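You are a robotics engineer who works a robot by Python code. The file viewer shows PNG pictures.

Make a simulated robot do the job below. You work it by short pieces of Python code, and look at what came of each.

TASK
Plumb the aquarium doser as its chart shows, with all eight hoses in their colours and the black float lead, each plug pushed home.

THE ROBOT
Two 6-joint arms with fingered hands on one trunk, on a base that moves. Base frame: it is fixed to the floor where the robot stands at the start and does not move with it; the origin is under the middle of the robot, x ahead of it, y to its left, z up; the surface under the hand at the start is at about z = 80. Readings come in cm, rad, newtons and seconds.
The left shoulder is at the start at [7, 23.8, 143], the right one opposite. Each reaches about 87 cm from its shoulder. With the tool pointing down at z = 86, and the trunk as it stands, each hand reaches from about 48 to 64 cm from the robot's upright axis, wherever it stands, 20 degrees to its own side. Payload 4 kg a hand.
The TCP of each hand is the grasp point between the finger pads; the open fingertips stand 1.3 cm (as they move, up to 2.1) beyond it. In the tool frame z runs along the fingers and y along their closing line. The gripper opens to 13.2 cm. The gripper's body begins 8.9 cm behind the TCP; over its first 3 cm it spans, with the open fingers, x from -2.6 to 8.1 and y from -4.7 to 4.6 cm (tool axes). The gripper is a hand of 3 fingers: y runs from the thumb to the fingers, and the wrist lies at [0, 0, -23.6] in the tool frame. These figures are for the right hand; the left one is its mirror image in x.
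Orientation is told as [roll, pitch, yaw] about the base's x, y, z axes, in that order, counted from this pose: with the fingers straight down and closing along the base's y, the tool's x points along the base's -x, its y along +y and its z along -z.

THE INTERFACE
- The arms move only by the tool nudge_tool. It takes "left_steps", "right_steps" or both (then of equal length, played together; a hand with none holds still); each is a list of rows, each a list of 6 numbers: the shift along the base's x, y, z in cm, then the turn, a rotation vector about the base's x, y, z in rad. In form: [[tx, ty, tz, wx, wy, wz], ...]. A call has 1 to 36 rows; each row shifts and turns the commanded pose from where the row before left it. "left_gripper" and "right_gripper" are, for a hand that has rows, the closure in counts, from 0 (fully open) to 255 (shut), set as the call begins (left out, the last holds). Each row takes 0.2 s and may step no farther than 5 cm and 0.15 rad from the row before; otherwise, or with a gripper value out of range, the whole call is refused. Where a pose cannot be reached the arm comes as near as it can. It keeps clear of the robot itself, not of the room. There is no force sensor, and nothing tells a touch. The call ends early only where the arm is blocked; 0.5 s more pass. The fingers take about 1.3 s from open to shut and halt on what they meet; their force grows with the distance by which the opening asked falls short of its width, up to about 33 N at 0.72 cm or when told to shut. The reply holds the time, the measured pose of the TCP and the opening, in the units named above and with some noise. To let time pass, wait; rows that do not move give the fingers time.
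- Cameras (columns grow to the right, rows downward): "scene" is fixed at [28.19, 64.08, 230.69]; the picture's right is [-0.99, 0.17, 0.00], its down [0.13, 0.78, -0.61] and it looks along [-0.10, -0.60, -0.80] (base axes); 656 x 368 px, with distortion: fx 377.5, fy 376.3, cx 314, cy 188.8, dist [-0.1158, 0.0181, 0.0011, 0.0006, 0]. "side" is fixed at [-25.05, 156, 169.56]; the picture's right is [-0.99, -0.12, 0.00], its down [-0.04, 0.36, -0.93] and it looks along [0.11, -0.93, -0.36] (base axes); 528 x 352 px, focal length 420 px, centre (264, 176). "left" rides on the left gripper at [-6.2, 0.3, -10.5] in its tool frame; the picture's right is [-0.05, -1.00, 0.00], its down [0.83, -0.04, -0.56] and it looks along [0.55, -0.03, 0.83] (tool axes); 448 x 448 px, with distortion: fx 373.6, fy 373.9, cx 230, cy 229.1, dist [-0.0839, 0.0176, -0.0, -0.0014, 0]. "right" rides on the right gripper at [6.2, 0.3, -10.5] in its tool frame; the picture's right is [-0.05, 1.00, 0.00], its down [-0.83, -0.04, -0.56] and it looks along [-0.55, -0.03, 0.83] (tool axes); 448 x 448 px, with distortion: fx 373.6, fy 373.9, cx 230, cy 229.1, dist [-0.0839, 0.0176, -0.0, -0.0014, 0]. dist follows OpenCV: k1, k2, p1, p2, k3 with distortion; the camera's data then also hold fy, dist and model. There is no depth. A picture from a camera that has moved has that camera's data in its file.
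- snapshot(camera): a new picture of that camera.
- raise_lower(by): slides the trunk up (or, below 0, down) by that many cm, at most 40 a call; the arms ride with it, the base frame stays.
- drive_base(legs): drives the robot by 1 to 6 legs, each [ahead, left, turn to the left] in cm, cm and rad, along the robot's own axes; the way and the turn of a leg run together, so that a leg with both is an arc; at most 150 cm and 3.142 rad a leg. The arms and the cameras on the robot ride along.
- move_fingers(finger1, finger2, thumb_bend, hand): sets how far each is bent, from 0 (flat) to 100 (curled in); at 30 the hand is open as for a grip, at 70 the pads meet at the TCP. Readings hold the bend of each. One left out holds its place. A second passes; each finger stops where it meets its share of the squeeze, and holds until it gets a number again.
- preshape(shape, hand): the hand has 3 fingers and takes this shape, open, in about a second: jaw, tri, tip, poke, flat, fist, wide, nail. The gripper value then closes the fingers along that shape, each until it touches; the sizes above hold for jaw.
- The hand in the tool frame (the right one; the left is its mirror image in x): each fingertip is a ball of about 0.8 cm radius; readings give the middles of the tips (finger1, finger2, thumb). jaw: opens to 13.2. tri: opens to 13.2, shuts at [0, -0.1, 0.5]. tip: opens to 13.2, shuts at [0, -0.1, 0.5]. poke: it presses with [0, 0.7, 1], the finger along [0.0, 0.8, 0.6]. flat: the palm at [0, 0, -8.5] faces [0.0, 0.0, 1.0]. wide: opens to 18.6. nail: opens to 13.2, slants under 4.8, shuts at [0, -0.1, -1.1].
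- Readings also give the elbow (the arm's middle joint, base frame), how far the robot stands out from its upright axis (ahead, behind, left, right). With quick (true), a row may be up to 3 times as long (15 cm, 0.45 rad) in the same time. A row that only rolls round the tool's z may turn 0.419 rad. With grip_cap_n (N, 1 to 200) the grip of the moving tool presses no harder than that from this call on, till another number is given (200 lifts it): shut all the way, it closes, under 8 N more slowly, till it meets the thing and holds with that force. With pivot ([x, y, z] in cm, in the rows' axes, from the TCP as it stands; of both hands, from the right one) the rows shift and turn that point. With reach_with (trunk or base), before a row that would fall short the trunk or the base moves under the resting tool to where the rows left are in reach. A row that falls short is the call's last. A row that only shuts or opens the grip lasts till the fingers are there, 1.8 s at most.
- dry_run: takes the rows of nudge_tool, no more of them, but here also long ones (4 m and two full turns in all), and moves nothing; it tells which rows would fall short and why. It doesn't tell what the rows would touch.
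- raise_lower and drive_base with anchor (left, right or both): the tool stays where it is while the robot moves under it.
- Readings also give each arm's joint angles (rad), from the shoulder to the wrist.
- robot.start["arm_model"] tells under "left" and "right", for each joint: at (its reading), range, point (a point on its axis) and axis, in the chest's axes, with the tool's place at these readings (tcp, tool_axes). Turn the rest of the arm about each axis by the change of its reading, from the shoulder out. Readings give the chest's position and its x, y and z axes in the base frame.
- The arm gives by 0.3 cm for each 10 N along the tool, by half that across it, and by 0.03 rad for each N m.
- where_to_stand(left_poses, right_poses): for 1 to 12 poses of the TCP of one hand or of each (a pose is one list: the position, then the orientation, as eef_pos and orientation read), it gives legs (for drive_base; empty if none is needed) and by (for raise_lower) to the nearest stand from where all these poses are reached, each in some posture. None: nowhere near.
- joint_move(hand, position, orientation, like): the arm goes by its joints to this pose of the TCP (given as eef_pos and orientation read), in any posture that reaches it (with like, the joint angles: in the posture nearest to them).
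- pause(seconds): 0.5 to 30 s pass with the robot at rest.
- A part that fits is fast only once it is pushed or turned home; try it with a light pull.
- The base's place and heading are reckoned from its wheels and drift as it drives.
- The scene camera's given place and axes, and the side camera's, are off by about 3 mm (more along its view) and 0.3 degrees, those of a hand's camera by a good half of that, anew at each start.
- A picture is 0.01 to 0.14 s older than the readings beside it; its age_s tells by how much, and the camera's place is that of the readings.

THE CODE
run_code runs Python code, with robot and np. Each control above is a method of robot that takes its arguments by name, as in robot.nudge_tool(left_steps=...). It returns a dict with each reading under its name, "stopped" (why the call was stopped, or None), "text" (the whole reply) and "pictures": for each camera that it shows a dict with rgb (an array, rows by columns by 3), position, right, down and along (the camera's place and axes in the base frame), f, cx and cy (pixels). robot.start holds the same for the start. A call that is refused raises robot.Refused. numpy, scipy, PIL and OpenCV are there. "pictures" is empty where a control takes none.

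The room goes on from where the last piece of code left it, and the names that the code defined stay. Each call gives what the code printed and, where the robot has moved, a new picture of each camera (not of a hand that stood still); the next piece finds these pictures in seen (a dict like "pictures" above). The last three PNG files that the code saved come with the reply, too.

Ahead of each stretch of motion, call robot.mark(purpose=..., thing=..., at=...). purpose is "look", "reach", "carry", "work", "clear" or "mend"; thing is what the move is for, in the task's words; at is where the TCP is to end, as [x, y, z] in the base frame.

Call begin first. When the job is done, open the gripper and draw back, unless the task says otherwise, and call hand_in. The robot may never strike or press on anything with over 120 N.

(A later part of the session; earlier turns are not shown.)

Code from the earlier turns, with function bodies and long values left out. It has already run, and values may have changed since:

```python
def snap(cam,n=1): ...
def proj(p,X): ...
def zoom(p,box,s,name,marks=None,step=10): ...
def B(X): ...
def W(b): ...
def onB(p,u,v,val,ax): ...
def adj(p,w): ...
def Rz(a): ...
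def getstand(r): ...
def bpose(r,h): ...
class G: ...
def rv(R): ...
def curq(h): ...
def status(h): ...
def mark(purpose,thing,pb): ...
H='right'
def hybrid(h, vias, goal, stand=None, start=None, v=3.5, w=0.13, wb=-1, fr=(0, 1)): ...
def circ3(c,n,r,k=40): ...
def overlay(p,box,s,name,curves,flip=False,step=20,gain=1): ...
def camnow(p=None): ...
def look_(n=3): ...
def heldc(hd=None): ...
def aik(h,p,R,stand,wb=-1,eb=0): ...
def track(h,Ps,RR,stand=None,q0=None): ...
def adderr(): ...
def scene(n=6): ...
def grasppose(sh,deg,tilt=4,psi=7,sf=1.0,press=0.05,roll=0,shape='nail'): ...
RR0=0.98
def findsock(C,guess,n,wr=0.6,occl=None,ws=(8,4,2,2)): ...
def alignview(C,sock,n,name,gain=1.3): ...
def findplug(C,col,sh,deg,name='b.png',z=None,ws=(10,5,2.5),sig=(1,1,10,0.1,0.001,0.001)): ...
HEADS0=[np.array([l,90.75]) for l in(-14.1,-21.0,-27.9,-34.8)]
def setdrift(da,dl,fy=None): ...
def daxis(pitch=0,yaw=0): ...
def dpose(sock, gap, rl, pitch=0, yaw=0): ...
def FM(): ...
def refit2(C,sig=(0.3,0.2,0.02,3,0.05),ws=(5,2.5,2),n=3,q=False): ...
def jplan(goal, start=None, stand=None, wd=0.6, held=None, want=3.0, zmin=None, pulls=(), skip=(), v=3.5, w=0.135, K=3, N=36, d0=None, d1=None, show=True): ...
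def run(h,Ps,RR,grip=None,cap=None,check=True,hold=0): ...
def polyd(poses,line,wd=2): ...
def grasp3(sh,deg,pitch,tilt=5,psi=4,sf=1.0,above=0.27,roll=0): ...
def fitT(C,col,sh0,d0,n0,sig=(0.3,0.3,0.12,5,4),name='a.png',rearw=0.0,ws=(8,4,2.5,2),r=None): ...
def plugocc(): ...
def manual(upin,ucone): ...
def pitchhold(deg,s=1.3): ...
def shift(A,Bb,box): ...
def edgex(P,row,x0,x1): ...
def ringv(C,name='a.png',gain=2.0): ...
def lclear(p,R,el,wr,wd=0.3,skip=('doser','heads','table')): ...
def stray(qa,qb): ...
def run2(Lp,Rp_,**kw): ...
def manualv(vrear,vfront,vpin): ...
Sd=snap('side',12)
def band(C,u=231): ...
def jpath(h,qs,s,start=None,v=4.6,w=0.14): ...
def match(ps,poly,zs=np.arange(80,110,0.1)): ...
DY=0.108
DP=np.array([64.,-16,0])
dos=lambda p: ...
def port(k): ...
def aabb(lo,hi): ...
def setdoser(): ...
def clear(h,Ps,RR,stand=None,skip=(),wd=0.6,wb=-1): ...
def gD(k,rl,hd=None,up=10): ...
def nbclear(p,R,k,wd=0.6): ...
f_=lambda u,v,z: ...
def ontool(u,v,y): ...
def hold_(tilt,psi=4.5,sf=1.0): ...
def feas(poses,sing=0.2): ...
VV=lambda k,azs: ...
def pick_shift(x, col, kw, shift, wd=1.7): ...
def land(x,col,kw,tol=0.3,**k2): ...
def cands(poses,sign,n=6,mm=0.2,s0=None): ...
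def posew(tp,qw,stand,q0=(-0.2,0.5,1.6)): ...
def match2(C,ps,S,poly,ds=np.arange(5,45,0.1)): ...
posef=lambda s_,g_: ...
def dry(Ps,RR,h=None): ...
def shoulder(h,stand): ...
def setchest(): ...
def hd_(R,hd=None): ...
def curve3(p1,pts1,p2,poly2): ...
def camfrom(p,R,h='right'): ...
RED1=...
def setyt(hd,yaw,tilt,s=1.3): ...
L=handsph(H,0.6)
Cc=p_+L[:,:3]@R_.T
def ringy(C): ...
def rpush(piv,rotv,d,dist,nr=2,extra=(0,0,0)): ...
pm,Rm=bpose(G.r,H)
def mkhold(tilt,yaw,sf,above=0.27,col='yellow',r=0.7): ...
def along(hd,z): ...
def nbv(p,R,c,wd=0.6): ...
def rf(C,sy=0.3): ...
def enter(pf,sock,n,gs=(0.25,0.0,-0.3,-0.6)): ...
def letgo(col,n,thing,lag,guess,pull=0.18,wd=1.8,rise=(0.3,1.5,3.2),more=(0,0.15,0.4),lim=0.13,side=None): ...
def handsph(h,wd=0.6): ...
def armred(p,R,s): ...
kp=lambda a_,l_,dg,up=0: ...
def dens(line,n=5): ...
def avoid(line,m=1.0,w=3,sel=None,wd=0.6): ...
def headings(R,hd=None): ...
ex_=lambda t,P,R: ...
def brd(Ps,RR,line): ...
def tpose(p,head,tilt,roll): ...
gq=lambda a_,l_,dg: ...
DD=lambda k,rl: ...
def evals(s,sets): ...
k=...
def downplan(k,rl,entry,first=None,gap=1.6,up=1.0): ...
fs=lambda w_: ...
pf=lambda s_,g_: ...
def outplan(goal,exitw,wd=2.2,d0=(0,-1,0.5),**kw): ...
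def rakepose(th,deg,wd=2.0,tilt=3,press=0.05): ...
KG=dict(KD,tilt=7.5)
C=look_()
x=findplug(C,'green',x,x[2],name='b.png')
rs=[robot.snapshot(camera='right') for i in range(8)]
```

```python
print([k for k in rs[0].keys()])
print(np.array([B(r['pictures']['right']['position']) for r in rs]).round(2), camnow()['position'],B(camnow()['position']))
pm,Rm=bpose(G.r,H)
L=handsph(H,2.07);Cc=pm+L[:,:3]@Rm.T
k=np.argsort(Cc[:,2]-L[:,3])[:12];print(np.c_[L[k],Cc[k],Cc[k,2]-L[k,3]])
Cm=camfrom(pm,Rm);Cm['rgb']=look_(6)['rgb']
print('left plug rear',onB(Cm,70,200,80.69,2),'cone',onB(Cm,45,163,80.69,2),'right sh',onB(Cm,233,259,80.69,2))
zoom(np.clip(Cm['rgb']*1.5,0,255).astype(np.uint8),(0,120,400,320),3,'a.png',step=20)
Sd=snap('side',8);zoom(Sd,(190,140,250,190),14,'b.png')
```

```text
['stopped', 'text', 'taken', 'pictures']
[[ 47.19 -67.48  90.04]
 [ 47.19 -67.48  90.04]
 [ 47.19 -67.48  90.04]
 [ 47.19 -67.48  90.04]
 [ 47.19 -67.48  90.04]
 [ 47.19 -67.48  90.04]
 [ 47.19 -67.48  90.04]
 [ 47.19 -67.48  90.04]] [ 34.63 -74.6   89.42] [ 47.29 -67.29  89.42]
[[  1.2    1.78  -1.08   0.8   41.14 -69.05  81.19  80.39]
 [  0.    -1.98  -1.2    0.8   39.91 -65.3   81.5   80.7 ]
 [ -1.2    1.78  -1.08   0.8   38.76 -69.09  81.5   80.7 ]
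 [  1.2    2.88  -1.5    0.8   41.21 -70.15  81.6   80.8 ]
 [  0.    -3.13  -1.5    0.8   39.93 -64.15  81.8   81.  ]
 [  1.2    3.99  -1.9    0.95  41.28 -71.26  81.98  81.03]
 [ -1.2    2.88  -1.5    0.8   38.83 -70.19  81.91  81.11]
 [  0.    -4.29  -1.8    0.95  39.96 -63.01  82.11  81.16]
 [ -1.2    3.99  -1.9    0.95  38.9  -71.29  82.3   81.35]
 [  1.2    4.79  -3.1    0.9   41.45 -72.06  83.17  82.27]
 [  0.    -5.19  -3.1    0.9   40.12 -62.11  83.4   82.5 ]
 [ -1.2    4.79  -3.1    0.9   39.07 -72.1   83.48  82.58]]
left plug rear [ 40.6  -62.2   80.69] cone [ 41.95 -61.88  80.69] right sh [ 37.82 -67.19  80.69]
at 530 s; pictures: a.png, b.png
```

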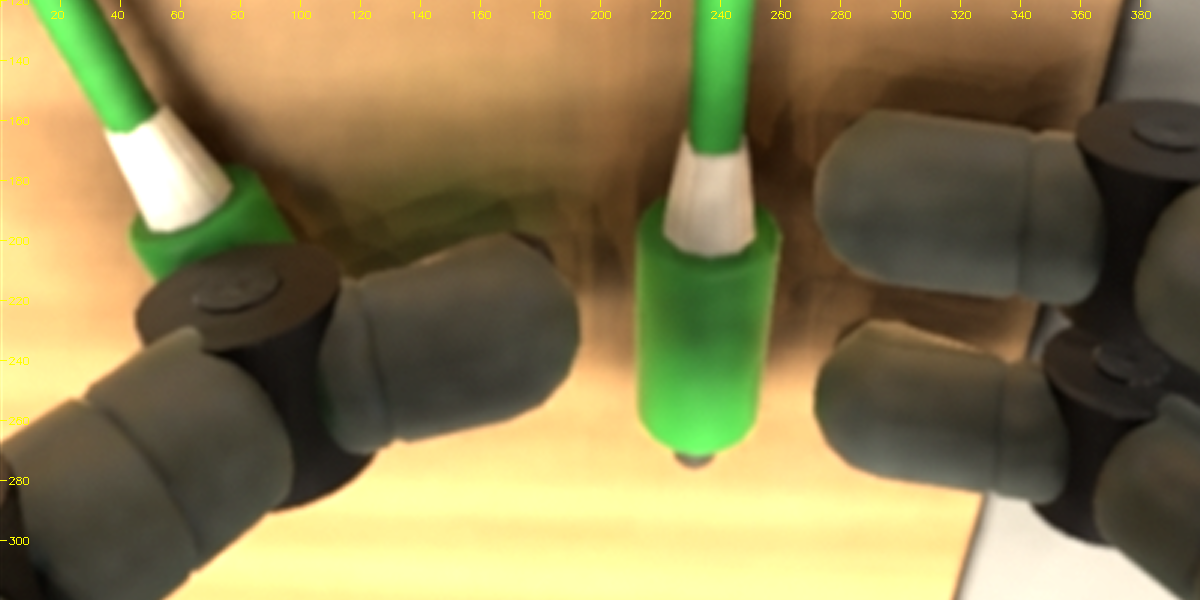

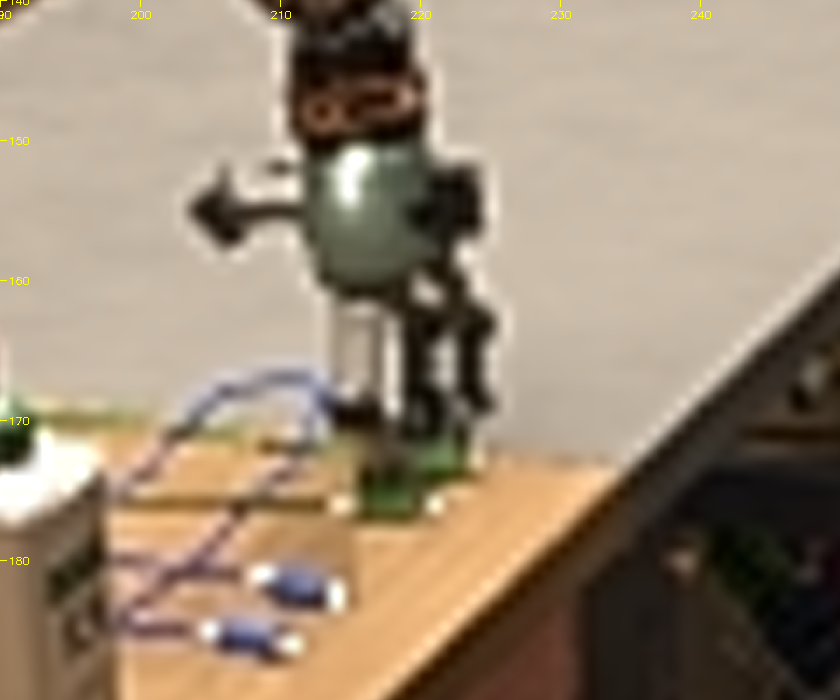

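```python
p,R=G.cmd[H];mark('work','green hose: move its plug clear of the other',p+[0,-2.3,0.3])
Ps=np.array([p+[0,0,0.6],p+[-0.02,-0.5,0.7],p+[-0.05,-1.2,0.6],p+[-0.08,-1.9,0.45],p+[-0.1,-2.4,0.4],p+[-0.1,-2.15,0.4]]);RR=np.array([R]*len(Ps))
run(H,Ps,RR);status(H);C=look_(4)
g=onB(C,225,255,80.69,2);x=findplug(C,'green',g,175,name='b.png')
```

```text
t=531.2 right [ 39.58 -69.39  80.2 ] err [-0.07 -0.14  0.15] [-0.012, 0.004, 0.004] w 2.28 q [-0.78  0.86  1.13  1.35 -0.71  1.69] tips [[1.21, 1.93, -1.03], [-1.26, 1.95, -1.13], [-0.02, -2.01, -1.28]]
plug [ 37.88 -68.7  179.53   0.7    2.64  80.69] rms 0.66 36
at 531 s; pictures: scene, right, side, b.png
```

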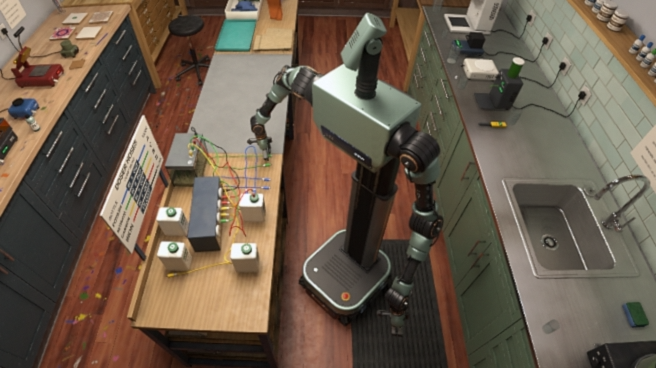

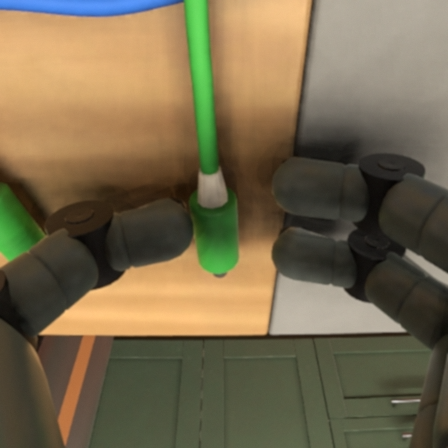

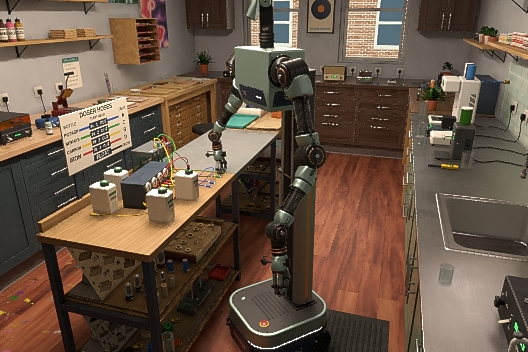

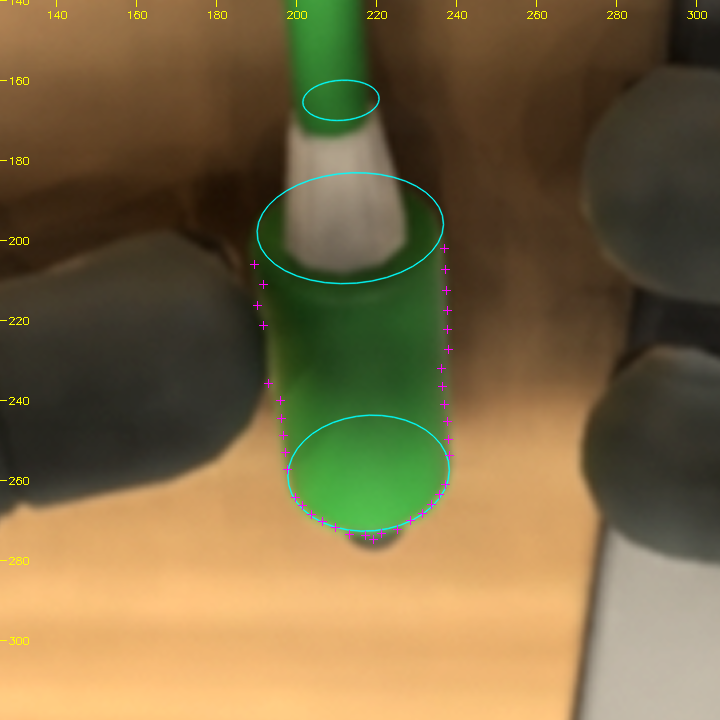

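```python
x[2]=180.0;x[1]+=0.0
print('seam',onB(C,285,170,80,2),onB(C,275,290,80,2))
mark('reach','green hose plug',grasppose([x[0],x[1],x[5]],x[2],**KG)[0])
print(land(x,'green',KG,tol=0.28))
```

```text
seam [ 40.93 -70.95  80.  ] [ 35.18 -70.87  80.  ]
t=532.1 right [ 39.67 -68.57  80.05] err [-0.19  0.02  0.4 ] [-0.007, 0.0, 0.003] w 2.29 q [-0.76  0.84  1.14  1.3  -0.72  1.65] tips [[1.21, 1.93, -1.03], [-1.26, 1.95, -1.13], [-0.02, -2.01, -1.28]]
plug [ 37.92 -68.87 178.35   0.69   2.64  80.69] rms 0.39 38
z 80.05 target 79.82132082733014
t=533.3 right [ 39.69 -68.6   80.04] err [-0.16 -0.    0.39] [-0.007, 0.0, 0.005] w 0.72 q [-0.76  0.84  1.14  1.3  -0.72  1.65] tips [[1.15, 0.9, -1.12], [-1.17, 1.12, -1.05], [-0.02, -1.4, -1.13]]
t=534.6 right [ 39.79 -68.74  83.05] err [-0.07 -0.15  0.4 ] [-0.009, 0.0, 0.003] w 0.41 q [-0.92  0.96  1.29  1.37 -0.66  1.76] tips [[1.18, 0.91, -1.18], [-1.16, 1.01, -1.16], [-0.02, -1.2, -1.17]]
pick z 79.93066041366507
hold [ 0.14 -0.26 -0.    1.96 -0.04] rms 0.45 n 21 sh [-2.16 -0.24 -0.48] d [-0.99 -0.08  0.13]
tips s [3.49 1.18 2.13] above [0.26 0.54 0.4 ] yaw 4.7 tilt 7.5
True
at 535 s; pictures: scene, right, side, a.png
```

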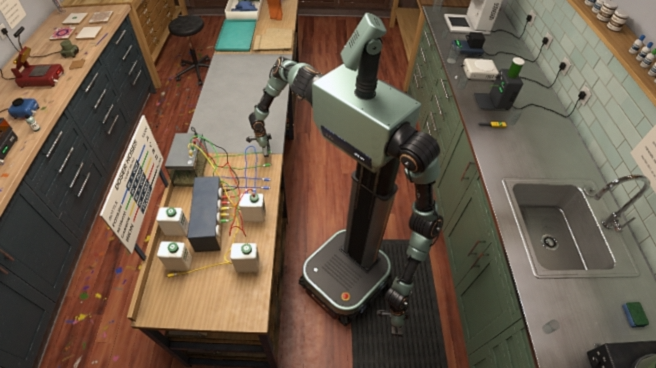

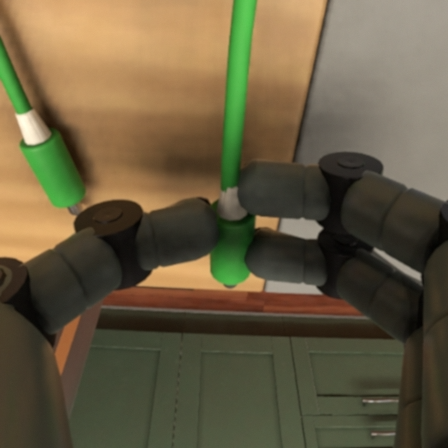

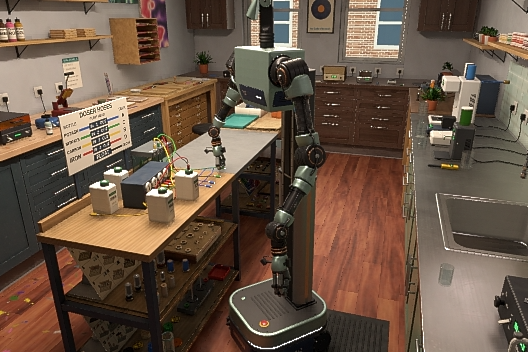

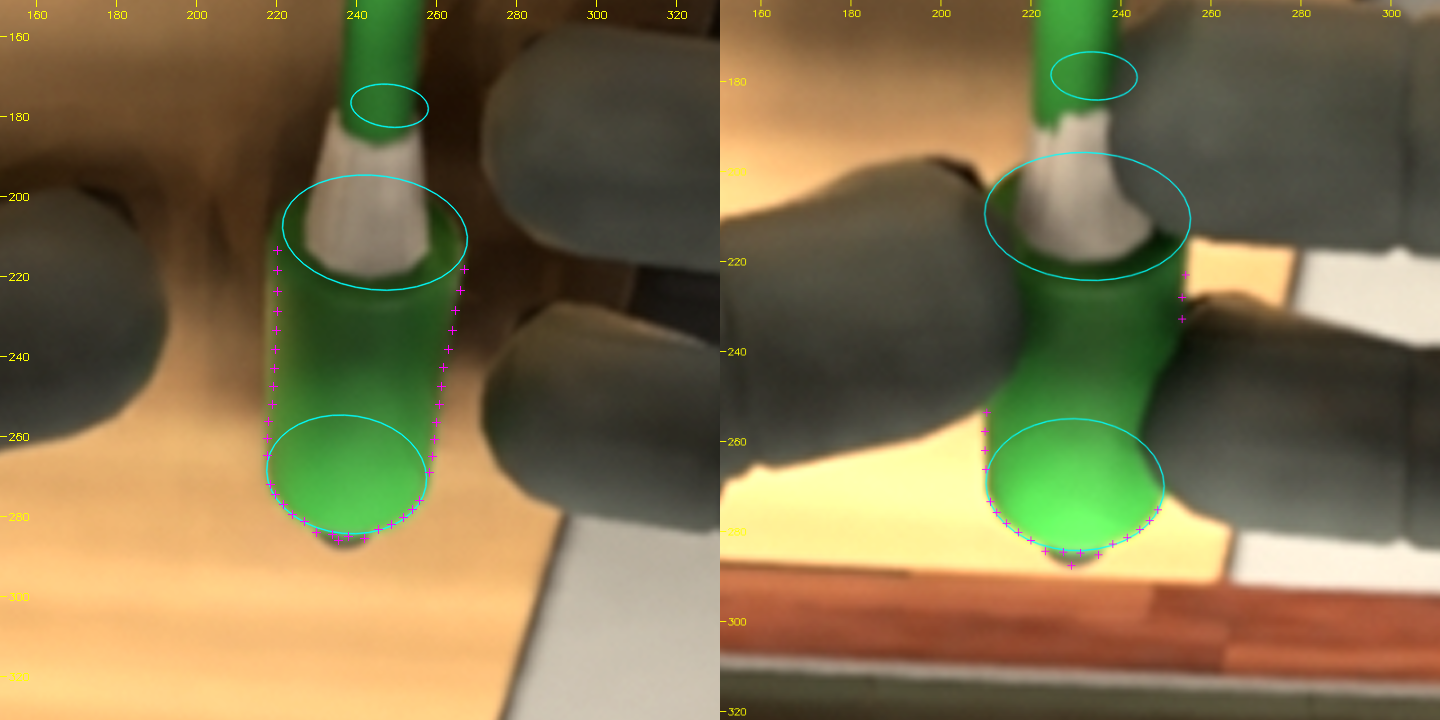

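```python
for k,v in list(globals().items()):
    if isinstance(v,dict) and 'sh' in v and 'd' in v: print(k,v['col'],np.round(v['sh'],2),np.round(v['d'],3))
C=look_(8);h_pick=dict(G.hold);refit2(C)
overlay(C,np.array([180,150,290,310]),6,'a.png',heldc(),gain=1.2)
print(G.errs[-6:],G.off)
```

```text
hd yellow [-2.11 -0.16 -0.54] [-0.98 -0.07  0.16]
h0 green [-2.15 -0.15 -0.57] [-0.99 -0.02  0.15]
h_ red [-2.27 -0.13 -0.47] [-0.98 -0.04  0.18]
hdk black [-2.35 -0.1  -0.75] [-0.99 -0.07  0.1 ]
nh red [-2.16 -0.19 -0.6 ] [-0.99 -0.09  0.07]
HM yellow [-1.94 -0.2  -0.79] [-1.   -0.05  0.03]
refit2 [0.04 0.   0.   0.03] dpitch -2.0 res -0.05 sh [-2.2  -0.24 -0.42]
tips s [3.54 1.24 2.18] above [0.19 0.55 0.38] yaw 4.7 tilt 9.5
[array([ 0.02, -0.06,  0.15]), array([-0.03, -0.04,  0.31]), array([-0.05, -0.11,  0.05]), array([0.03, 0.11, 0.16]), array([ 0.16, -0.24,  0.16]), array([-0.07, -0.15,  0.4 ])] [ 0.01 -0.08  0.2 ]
at 535 s; pictures: a.png
```

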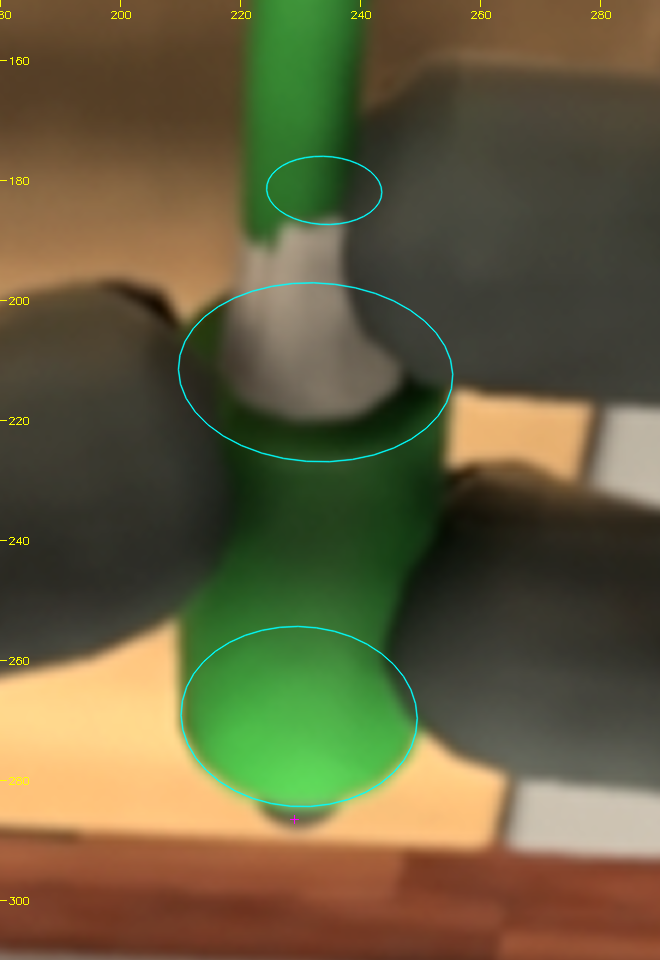

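```python
G.hold=along(G.hold,-0.48);manual(229.5,230.3);rf(C)
overlay(C,np.array([180,150,290,310]),6,'a.png',heldc(),gain=1.2)
setdrift(0.1,-1.97);print(port('in2'),port('out2'))
st=getstand(G.r)
for rl in (10,14,16,18,20,24):
    g=dpose(port('in2'),0,rl);print(rl,nbclear(g[0]+G.off,g[1],'out2'),nbclear(g[0]+G.off,g[1],'out2',1.8),aik(H,g[0],g[1],st,-1)[:2],clear(H,[g[0]],[g[1]],skip=('pI',)),brd([g[0]],[g[1]],RED1+G.dr),polyd([g],RED1+G.dr,0.6))
print(RED1)
S=scene(8);Sd=snap('side',8)
overlay(S,np.array([170,130,300,280]),6,'b.png',[proj(S,W(dens(RED1)))])
overlay(adj(Sd,SD) if 'SD' in globals() else Sd,np.array([100,130,240,230]),7,'c.png',[proj(Sd,W(dens(RED1)))])
```

```text
manual [-0.01  0.03]
tips s [3.46 1.15 2.16] above [0.14 0.5  0.33] yaw 3.2 tilt 9.5
refit2 [-0.    0.02  0.   -0.24] dpitch -0.5 res -0.06 sh [-2.14 -0.22 -0.47]
tips s [3.46 1.16 2.15] above [0.12 0.51 0.33] yaw 3.4 tilt 10.0
[ 58.7  -21.98  85.25] [ 59.05 -25.21  85.25]
10 0.18 0.08 (array([ 0.22,  0.12,  1.13, -0.14, -1.31, -0.94]), np.float64(0.4884969992497731)) {'heads': (0.71, 0, 9), 'doser': (1.26, 0, 1)} [1.7] [-0.5]
14 0.37 0.25 (array([ 0.26,  0.09,  1.07, -0.23, -1.34, -0.93]), np.float64(0.43023680473829484)) {'heads': (0.86, 0, 9), 'doser': (1.26, 0, 1)} [1.2] [-0.5]
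16 0.47 0.34 (array([ 0.28,  0.08,  1.04, -0.27, -1.35, -0.92]), np.float64(0.39700273371945605)) {'heads': (0.97, 0, 9), 'doser': (1.26, 0, 1)} [0.9] [-0.5]
18 0.57 0.43 (array([ 0.3 ,  0.06,  1.  , -0.31, -1.36, -0.91]), np.float64(0.3607228885074917)) {'table': (3.9, 0, 4), 'heads': (1.04, 0, 11), 'doser': (1.26, 0, 1)} [0.7] [-0.4]
20 0.66 0.52 (array([ 0.32,  0.05,  0.96, -0.35, -1.36, -0.9 ]), np.float64(0.32107194561211994)) {'table': (3.8, 0, 4), 'heads': (1.04, 0, 11), 'doser': (1.26, 0, 1)} [0.5] [-0.4]
24 0.81 0.7 (array([ 0.37,  0.03,  0.87, -0.42, -1.38, -0.87]), np.float64(0.2297307212115124)) {'table': (3.5, 0, 4), 'heads': (1.03, 0, 11), 'doser': (1.26, 0, 1)} [0.2] [-0.6]
[[ 43.  -29.3 100. ]
 [ 43.7 -28.2 102.4]
 [ 45.5 -26.1 103.4]
 [ 46.9 -23.7 102.8]
 [ 48.5 -20.9 101.5]
 [ 49.4 -18.1  99. ]
 [ 50.4 -15.3  95.5]
 [ 51.1 -13.1  93.4]
 [ 52.5 -13.   87. ]
 [ 53.5 -17.   82. ]
 [ 53.5 -22.   80.3]]
at 535 s; pictures: a.png, b.png, c.png
```

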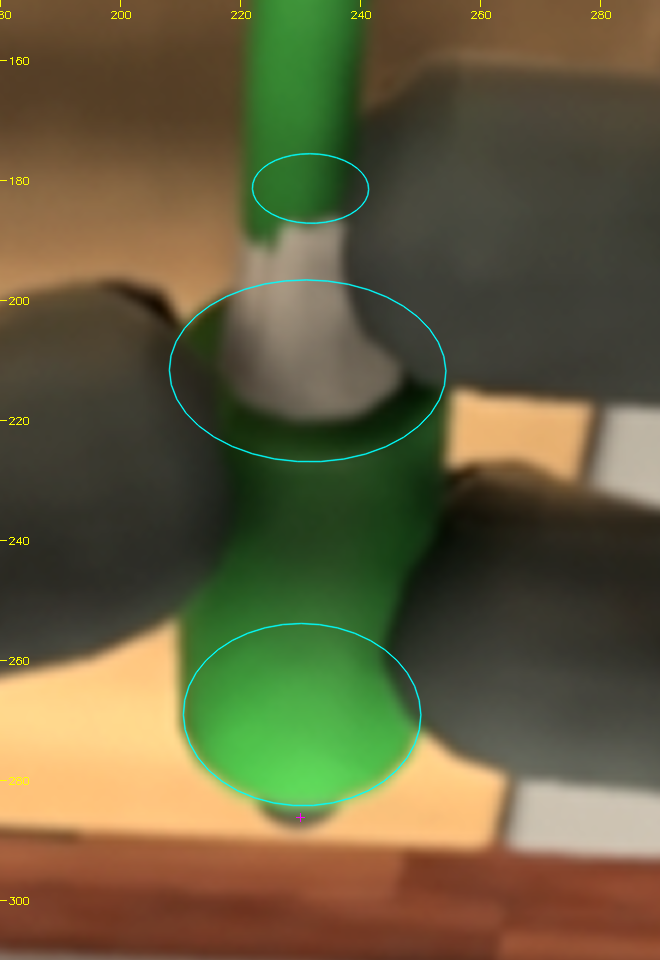

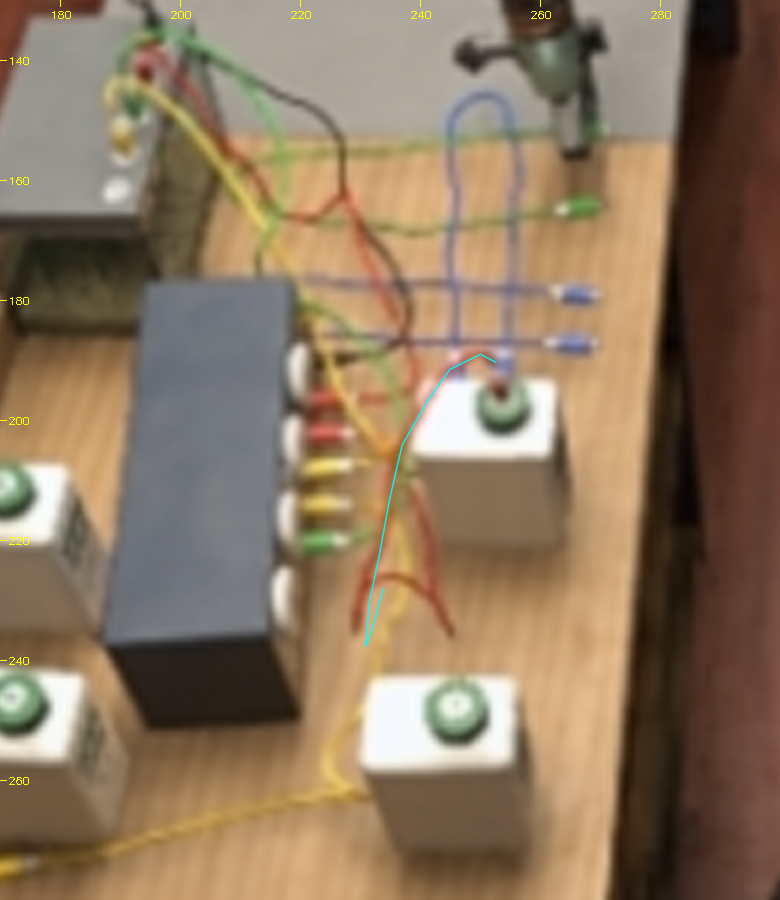

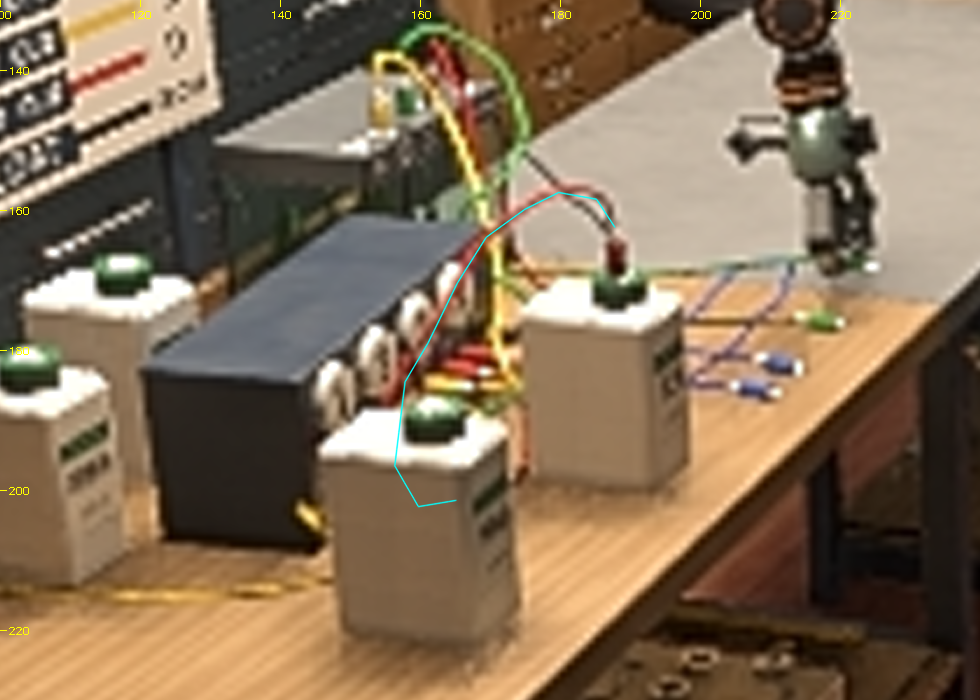

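```python
def pinclear(Ps,RR,hd=None):
    hd=hd or G.hold;o=[]
    S_=np.array([np.r_[hd['sh']+hd['d']*s,r] for s,r in [(0.85,0.25),(-0.5,0.75),(-1.3,0.7),(-2.1,0.72)]])
    for p,R in zip(Ps,RR):
        C=(p+G.off+S_[:,:3]@R.T-G.dr-DP)@Rz(DY)+DP
        d=(np.linalg.norm(np.maximum(np.maximum(np.array([58.2,-43.2,80])-C,C-[70.2,-10.8,94]),0),axis=1)-S_[:,3]).min()
        for c in HEADS0: d=min(d,(np.hypot(np.maximum(np.linalg.norm(C[:,1:]-c,axis=1)-2.5,0),np.maximum(57.25-C[:,0],0))-S_[:,3]).min())
        o.append(d)
    return np.round(o,1)
print(HEADS0)
entry=[((56.0,-27.3,97),14,1,3),((54.7,-27,92),10,0,4),((54.3,-25.0,88.8),7,3,9),((54.2,-21.8,87.0),4,7,14)]
first=lambda g:hybrid(H,[(40.5,-68,89),(43,-63,97),(50,-50,102),(55.5,-36,101)],g,v=3.6,w=0.135,fr=(0.08,0.92))
Ps,RR=downplan('in2',16,entry,first)
print(pinclear(Ps,RR)[-14:]);print(np.round(headings(RR)).tolist());print([nbclear(p+G.off,R,'out2') for p,R in zip(Ps[-6:],RR[-6:])]);print(np.round(RR[::3,:,2],2).tolist())
```

```text
[array([-14.1 ,  90.75]), array([-21.  ,  90.75]), array([-27.9 ,  90.75]), array([-34.8 ,  90.75])]
rows 37 minmargin -0.63@36 maxstep 0.51 endq [-1.78  3.08  1.15  2.15 -0.39 -0.06] elbowz 135 {'FR': (2.8, 33, 0), 'cFR': (3.9, 34, 33), 'heads': (1.65, 35, 9), 'doser': (2.53, 35, 5)}
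bracket [35.9 34.3 32.8 31.5 30.1 28.8 27.5 26.2 24.9 23.7 22.6 21.7 20.9 20.2 19.7 19.3 19.1 18.9 18.8 18.7 18.6 18.3 17.5 16.3 14.8 13.2 11.5 10.2  8.7
  6.3  5.4  3.   1.3  0.8  1.2  0.3  1. ] hand [32.  31.4 30.7 30.  29.3 28.3 27.  25.7 24.5 23.4 22.4 21.6 20.8 19.9 19.3 18.3 17.6 16.9 16.4 16.1 16.2 16.1 14.9 12.8 11.   9.4  8.   6.6  5.2
  4.4  4.2  3.1  1.3  0.4  1.2  0.1 -1.3]
[[39.9, -68.6, 83.9], [40.1, -68.4, 85.9], [40.3, -68.2, 87.3], [40.4, -68.1, 88.2], [40.5, -68.0, 89.0], [40.6, -67.8, 89.8], [40.8, -67.6, 90.6], [41.0, -67.2, 91.4], [41.1, -66.9, 92.1], [41.3, -66.5, 92.9], [41.6, -66.0, 93.6], [41.8, -65.5, 94.3], [42.0, -65.0, 94.9], [42.3, -64.5, 95.6], [42.5, -63.9, 96.2], [42.8, -63.3, 96.7], [43.2, -62.6, 97.3], [43.7, -61.8, 97.9], [44.2, -60.8, 98.5], [44.9, -59.6, 99.2], [45.8, -57.9, 100.0], [47.1, -55.6, 100.9], [48.7, -52.7, 101.7], [50.2, -49.6, 102.0], [51.7, -46.4, 101.9], [53.2, -43.2, 101.8], [54.5, -40.0, 101.5], [55.4, -36.6, 101.1], [55.8, -33.4, 100.0], [56.1, -30.5, 98.0], [56.1, -29.3, 97.0], [55.4, -29.2, 94.5], [54.8, -29.0, 92.2], [54.5, -28.0, 89.9], [54.4, -26.2, 88.3], [54.3, -23.9, 87.1], [54.1, -22.3, 85.2]]
[12.8 11.1 10.   9.   8.1  6.7  4.5  3.4  1.3  0.4  0.7  0.7  0.5  1.5]
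[-174.0, -167.0, -160.0, -153.0, -145.0, -138.0, -131.0, -123.0, -116.0, -108.0, -100.0, -92.0, -84.0, -77.0, -69.0, -61.0, -53.0, -45.0, -38.0, -31.0, -24.0, -17.0, -12.0, -8.0, -4.0, -1.0, 3.0, 9.0, 14.0, 12.0, 10.0, 8.0, 6.0, 4.0, 2.0, 0.0, 4.0]
[9.32, 7.04, 4.65, 2.94, 2.84, 2.15]
[[-0.15, -0.03, -0.99], [-0.21, -0.14, -0.97], [-0.24, -0.26, -0.94], [-0.24, -0.38, -0.89], [-0.2, -0.49, -0.85], [-0.13, -0.58, -0.8], [-0.03, -0.62, -0.78], [0.09, -0.55, -0.83], [0.2, -0.28, -0.94], [0.21, -0.11, -0.97], [0.03, -0.05, -1.0], [0.05, -0.12, -0.99], [0.19, -0.25, -0.95]]
at 535 s; pictures: none, as the robot has not moved
```

```python
o=track(H,Ps,RR);print(np.array([a[0] for a in o])[::2].round(2))
g=tpose(np.array(entry[0][0],float)+G.dr,*entry[0][1:]);print(aik(H,g[0],g[1],getstand(G.r),-1)[:2],curq(H))
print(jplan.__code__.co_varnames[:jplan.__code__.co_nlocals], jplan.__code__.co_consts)
```

```text
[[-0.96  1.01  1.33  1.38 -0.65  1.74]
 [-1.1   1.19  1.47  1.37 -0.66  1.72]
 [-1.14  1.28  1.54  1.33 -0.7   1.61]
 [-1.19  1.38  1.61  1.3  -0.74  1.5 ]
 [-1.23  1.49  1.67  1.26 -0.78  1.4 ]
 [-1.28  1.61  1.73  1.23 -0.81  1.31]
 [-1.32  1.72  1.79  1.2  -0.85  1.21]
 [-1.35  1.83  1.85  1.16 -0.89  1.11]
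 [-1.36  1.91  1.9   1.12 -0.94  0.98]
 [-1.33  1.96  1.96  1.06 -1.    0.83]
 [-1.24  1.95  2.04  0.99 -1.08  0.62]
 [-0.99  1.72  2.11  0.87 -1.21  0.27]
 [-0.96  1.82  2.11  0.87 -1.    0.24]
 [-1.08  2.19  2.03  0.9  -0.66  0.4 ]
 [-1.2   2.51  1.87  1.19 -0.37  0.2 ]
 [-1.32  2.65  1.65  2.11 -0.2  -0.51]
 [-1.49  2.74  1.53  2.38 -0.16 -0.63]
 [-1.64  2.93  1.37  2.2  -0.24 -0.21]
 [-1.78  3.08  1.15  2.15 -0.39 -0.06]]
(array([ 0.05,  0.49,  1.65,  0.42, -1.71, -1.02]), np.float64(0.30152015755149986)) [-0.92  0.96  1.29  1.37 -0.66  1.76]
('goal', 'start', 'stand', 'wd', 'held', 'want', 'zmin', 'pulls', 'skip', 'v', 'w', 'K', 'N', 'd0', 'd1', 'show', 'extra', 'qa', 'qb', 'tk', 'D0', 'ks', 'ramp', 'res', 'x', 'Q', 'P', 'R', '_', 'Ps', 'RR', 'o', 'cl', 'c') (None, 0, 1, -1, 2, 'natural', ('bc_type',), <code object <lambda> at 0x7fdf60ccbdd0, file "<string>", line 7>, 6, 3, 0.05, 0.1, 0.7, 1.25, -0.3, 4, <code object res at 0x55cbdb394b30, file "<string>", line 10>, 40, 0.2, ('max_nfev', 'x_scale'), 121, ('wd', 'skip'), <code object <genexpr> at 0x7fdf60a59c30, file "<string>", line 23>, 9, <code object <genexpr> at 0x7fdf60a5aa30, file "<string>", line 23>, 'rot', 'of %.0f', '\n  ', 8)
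at 535 s; pictures: none, as the robot has not moved
```

```python
def overspan(t,P,R):
    need=np.interp(P[:,1],[-69,-62,-52,-34,-29],[80,92,99,100,96.5])
    amin=np.interp(P[:,1],[-60,-50,-40,-30],[38,46,53,55])
    return np.r_[np.clip(need-P[:,2],0,None)*1.0,np.clip(amin-P[:,0],0,None)*1.0,np.clip(P[:,2]-103,0,None)*0.5,np.clip(P[:,0]-57.5,0,None)*1.0]
first=lambda g:jplan(g,d0=(0,0,1),d1=(0,0.6,-0.8),extra=overspan,skip=('pI',),show=False)
Ps,RR=downplan('in2',16,entry,first)
print(pinclear(Ps,RR)[-14:]);print(np.round(headings(RR)).tolist());print([nbclear(p+G.off,R,'out2') for p,R in zip(Ps[-6:],RR[-6:])]);print(np.round(RR[::3,:,2],2).tolist())
o=track(H,Ps,RR);print(np.array([a[0] for a in o])[::3].round(2))
```

```text
rows 32 minmargin 0.18@19 maxstep 0.17 endq [ 0.22  0.06  1.15 -0.28 -1.4  -0.92] elbowz 117 {'FR': (2.8, 28, 0), 'table': (3.3, 0, 0), 'cFR': (3.9, 29, 33), 'heads': (1.65, 30, 9), 'doser': (2.53, 30, 5)}
bracket [36.  34.7 33.3 31.7 30.  28.  25.7 23.1 20.5 18.1 16.1 14.5 13.2 12.3 11.5 10.9 10.2  9.7  9.3  8.9  8.5  8.   7.3  6.6  5.8  5.4  3.   1.3  0.8
  1.2  0.3  1. ] hand [31.9 31.2 30.4 29.5 28.4 27.1 25.1 22.6 20.  17.7 15.9 14.4 13.3 12.5 12.  11.2 10.6 10.   9.4  9.   8.5  7.4  6.4  5.4  4.5  4.2  3.1  1.3  0.4
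  1.2  0.1 -1.3]
[[39.9, -68.6, 83.2], [39.9, -68.5, 84.1], [40.1, -68.4, 85.2], [40.3, -68.0, 86.2], [40.7, -67.4, 87.3], [41.3, -66.5, 88.4], [42.1, -65.1, 89.7], [43.1, -63.2, 91.1], [44.3, -61.1, 92.6], [45.6, -58.8, 94.2], [46.8, -56.5, 95.9], [48.1, -54.3, 97.4], [49.2, -52.2, 98.7], [50.4, -50.1, 99.7], [51.4, -47.9, 100.5], [52.4, -45.6, 101.0], [53.3, -43.2, 101.4], [54.0, -40.7, 101.6], [54.6, -38.3, 101.6], [55.1, -36.2, 101.5], [55.5, -34.4, 101.1], [55.7, -32.9, 100.5], [55.9, -31.7, 99.6], [56.0, -30.6, 98.6], [56.1, -29.7, 97.5], [56.1, -29.3, 97.0], [55.4, -29.2, 94.5], [54.8, -29.0, 92.2], [54.5, -28.0, 89.9], [54.4, -26.2, 88.3], [54.3, -23.9, 87.1], [54.1, -22.3, 85.2]]
[9.  8.5 7.8 7.  6.1 5.  3.9 3.4 1.3 0.4 0.7 0.7 0.5 1.5]
[-174.0, -167.0, -160.0, -153.0, -145.0, -138.0, -130.0, -122.0, -114.0, -107.0, -99.0, -91.0, -84.0, -76.0, -69.0, -62.0, -54.0, -47.0, -39.0, -32.0, -24.0, -17.0, -9.0, -1.0, 7.0, 10.0, 8.0, 6.0, 4.0, 2.0, 0.0, 4.0]
[9.32, 7.04, 4.65, 2.94, 2.84, 2.15]
[[-0.15, -0.03, -0.99], [-0.25, -0.14, -0.96], [-0.29, -0.24, -0.93], [-0.28, -0.31, -0.91], [-0.2, -0.33, -0.92], [-0.09, -0.28, -0.96], [-0.01, -0.2, -0.98], [0.02, -0.12, -0.99], [0.03, -0.05, -1.0], [0.01, -0.07, -1.0], [0.13, -0.23, -0.96]]
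[[-0.92  0.97  1.3   1.37 -0.68  1.71]
 [-0.95  1.08  1.4   1.29 -0.84  1.53]
 [-0.91  1.18  1.53  1.22 -1.03  1.35]
 [-0.77  1.25  1.68  1.17 -1.26  1.13]
 [-0.56  1.21  1.8   1.07 -1.49  0.84]
 [-0.32  1.03  1.85  0.87 -1.69  0.44]
 [-0.11  0.78  1.84  0.65 -1.81 -0.03]
 [ 0.01  0.61  1.77  0.51 -1.81 -0.5 ]
 [ 0.05  0.5   1.67  0.43 -1.72 -0.96]
 [ 0.05  0.4   1.53  0.33 -1.62 -1.  ]
 [ 0.19  0.12  1.26 -0.15 -1.5  -0.91]]
at 535 s; pictures: none, as the robot has not moved
```

```python
mark('carry','green hose plug to IN 2',dpose(port('in2'),0,16)[0])
if dry(Ps,RR):
    run(H,Ps[:26],RR[:26]);status(H);adderr()
    C=look_(4);overlay(C,np.array([0,0,448,448]),2,'a.png',heldc(),step=50)
    S=scene(6);overlay(S,np.array([170,130,300,280]),6,'b.png',[]);Sd=snap('side',6);overlay(Sd,np.array([100,110,240,230]),7,'c.png',[])
```

```text
t=540.4 right [ 56.1  -29.32  97.19] err [-0.   -0.05  0.19] [0.012, 0.006, -0.001] w 0.38 q [ 0.05  0.5   1.66  0.45 -1.7  -1.03] tips [[1.23, 0.89, -1.05], [-1.16, 1.01, -1.16], [-0.02, -1.2, -1.17]]
at 540 s; pictures: scene, right, side, a.png, b.png, c.png
```

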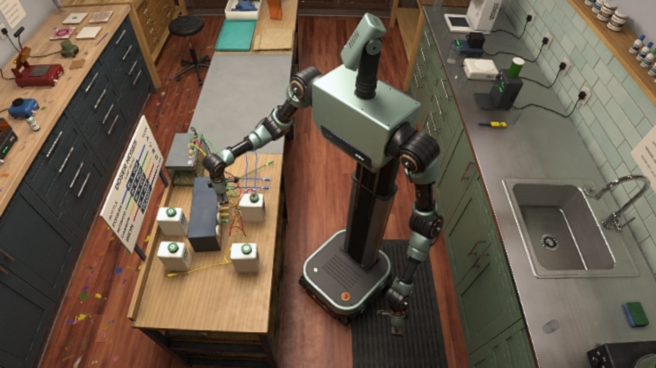

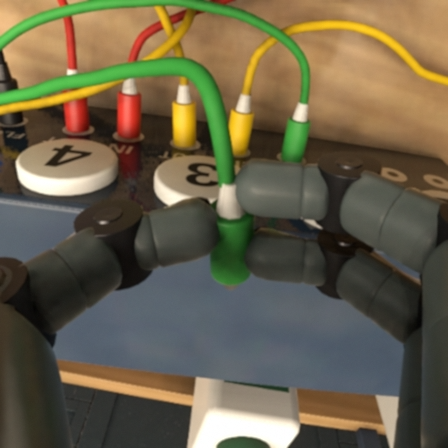

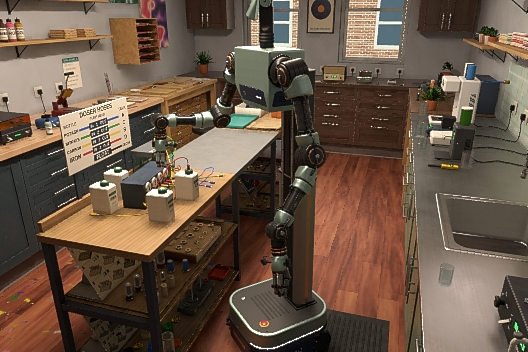

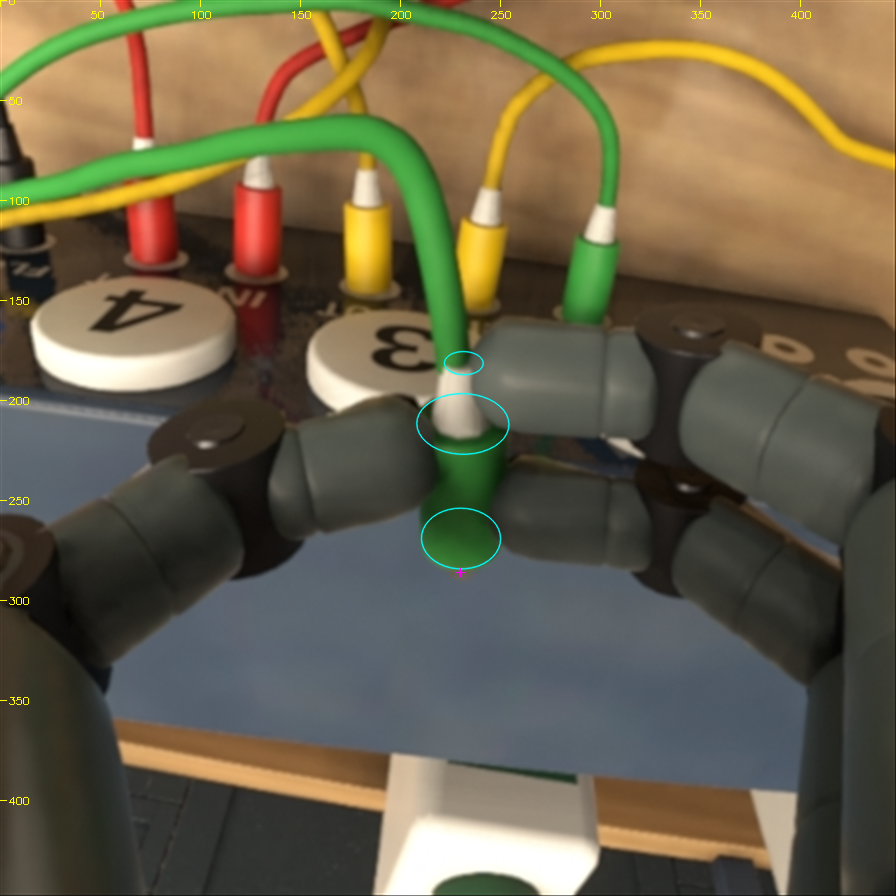

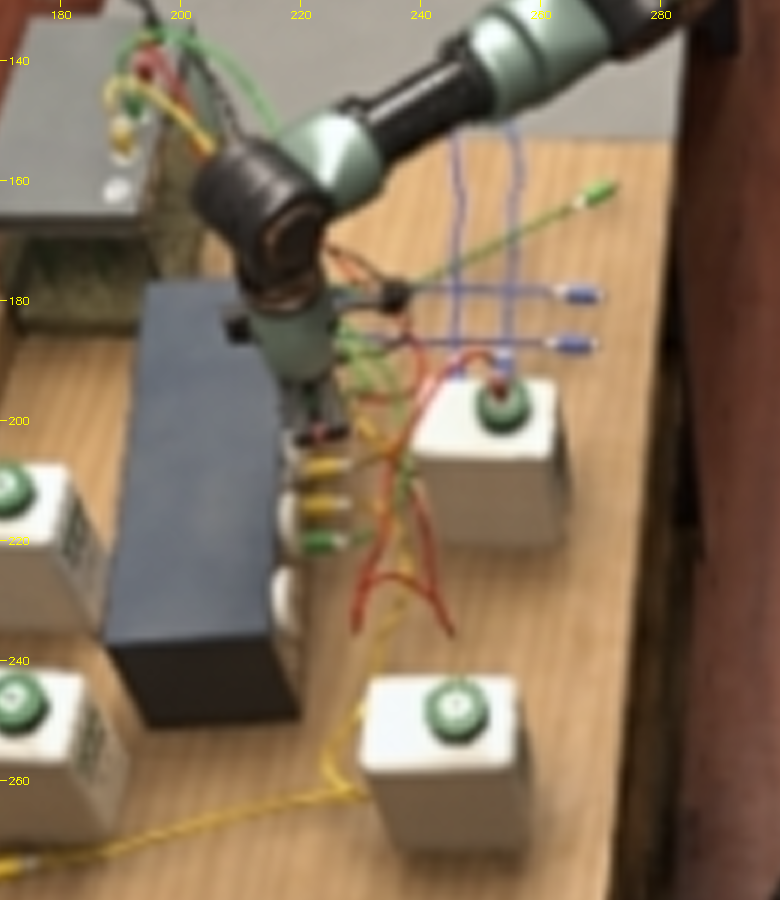

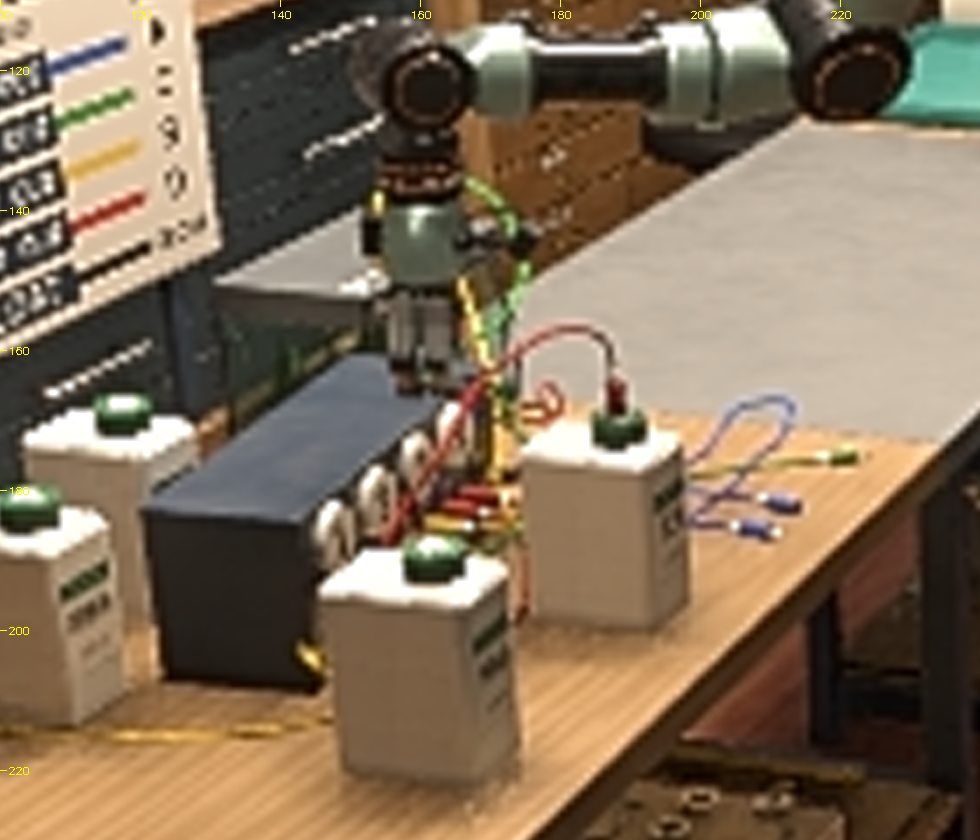

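```python
for k,uv in [('out3',(185,144)),('in4',(128,136)),('out4',(77,129))]:
    print(k,proj(C,W(port(k))),onB(C,*uv,85.15,2),port(k))
entry2=[((54.6,-27,92),10,0,4),((54.1,-25.0,88.8),7,3,9),((54.0,-21.8,87.0),4,7,14)]
Ps,RR=downplan('in2',16,entry2,None,gap=1.3,up=0.8);print(pinclear(Ps,RR),[nbclear(p+G.off,R,'out2') for p,R in zip(Ps,RR)])
```

```text
out3 [189.26 149.88] [ 59.5  -32.4   85.15] [ 59.79 -32.07  85.25]
in4 [133.06 144.47] [ 59.72 -36.07  85.15] [ 60.19 -35.69  85.25]
out4 [ 83.78 139.96] [ 59.92 -39.4   85.15] [ 60.54 -38.93  85.25]
rows 7 minmargin 0.33@0 maxstep 0.17 endq [ 0.23  0.06  1.13 -0.28 -1.39 -0.92] elbowz 117 {'FR': (2.7, 2, 2), 'cFR': (3.5, 3, 33), 'heads': (1.93, 5, 9), 'doser': (2.55, 6, 1)}
bracket [4.  1.9 0.6 1.1 0.6 0.5 0.9] hand [ 4.   2.   0.1  1.5  0.3 -0.7 -1.2]
[[55.6, -29.2, 95.6], [55.0, -29.1, 93.2], [54.5, -28.6, 90.9], [54.2, -27.0, 88.8], [54.1, -24.8, 87.6], [54.2, -22.9, 86.0], [54.4, -22.3, 85.0]]
[2.1 0.9 0.7 1.2 0.7 1.3 1.2] [10.39, 8.02, 5.72, 3.52, 2.84, 2.39, 1.82]
at 540 s; pictures: none, as the robot has not moved
```

```python
entry2=[((54.3,-27,92),10,0,4),((53.9,-25.0,88.8),7,3,9),((53.8,-21.8,87.0),4,7,14)]
Ps,RR=downplan('in2',16,entry2,None,gap=1.5,up=0.6)
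if dry(Ps,RR):
    run(H,Ps,RR);status(H);adderr()
    C=look_(6);rf(C);s,E=findsock(C,port('in2')-[0,0,0.1],-daxis(),wr=0.6,occl=plugocc());alignview(C,s,-daxis(),'a.png')
    overlay(C,np.array([0,0,448,448]),2,'b.png',[proj(C,circ3(W(s),W(-daxis()),RR0))],step=50)
```

```text
rows 7 minmargin 0.32@0 maxstep 0.18 endq [ 0.23  0.06  1.13 -0.28 -1.39 -0.92] elbowz 117 {'FR': (2.4, 2, 0), 'cFR': (3.4, 3, 33), 'heads': (2.12, 4, 9), 'doser': (2.75, 6, 1)}
bracket [4.  1.7 0.4 1.1 0.5 0.7 1.2] hand [ 3.9  1.8 -0.   1.4  0.1 -0.9 -1.4]
[[55.5, -29.2, 95.6], [54.7, -29.1, 93.2], [54.2, -28.6, 90.9], [54.0, -27.0, 88.8], [53.9, -24.7, 87.6], [54.0, -22.9, 85.9], [54.2, -22.3, 84.8]]
t=542.3 right [ 54.2  -22.29  84.74] err [ 0.03  0.04 -0.07] [0.012, 0.003, -0.001] w 0.29 q [ 0.23  0.06  1.13 -0.26 -1.38 -0.93] tips [[1.17, 0.83, -1.04], [-1.17, 0.95, -1.05], [-0.02, -1.2, -1.17]]
refit2 [-0.04  0.03  0.    0.22] dpitch 2.5 res 0.09 sh [-2.13 -0.19 -0.54]
tips s [3.39 1.08 2.11] above [0.07 0.38 0.35] yaw 3.2 tilt 7.5
ring [ 58.7  -22.11  85.46   0.97] by radius [ 58.79 -22.12  85.4 ] res 0.07 n 40
gap 1.56 miss [-0.02  0.24  0.52]
at 542 s; pictures: scene, right, side, a.png, b.png
```

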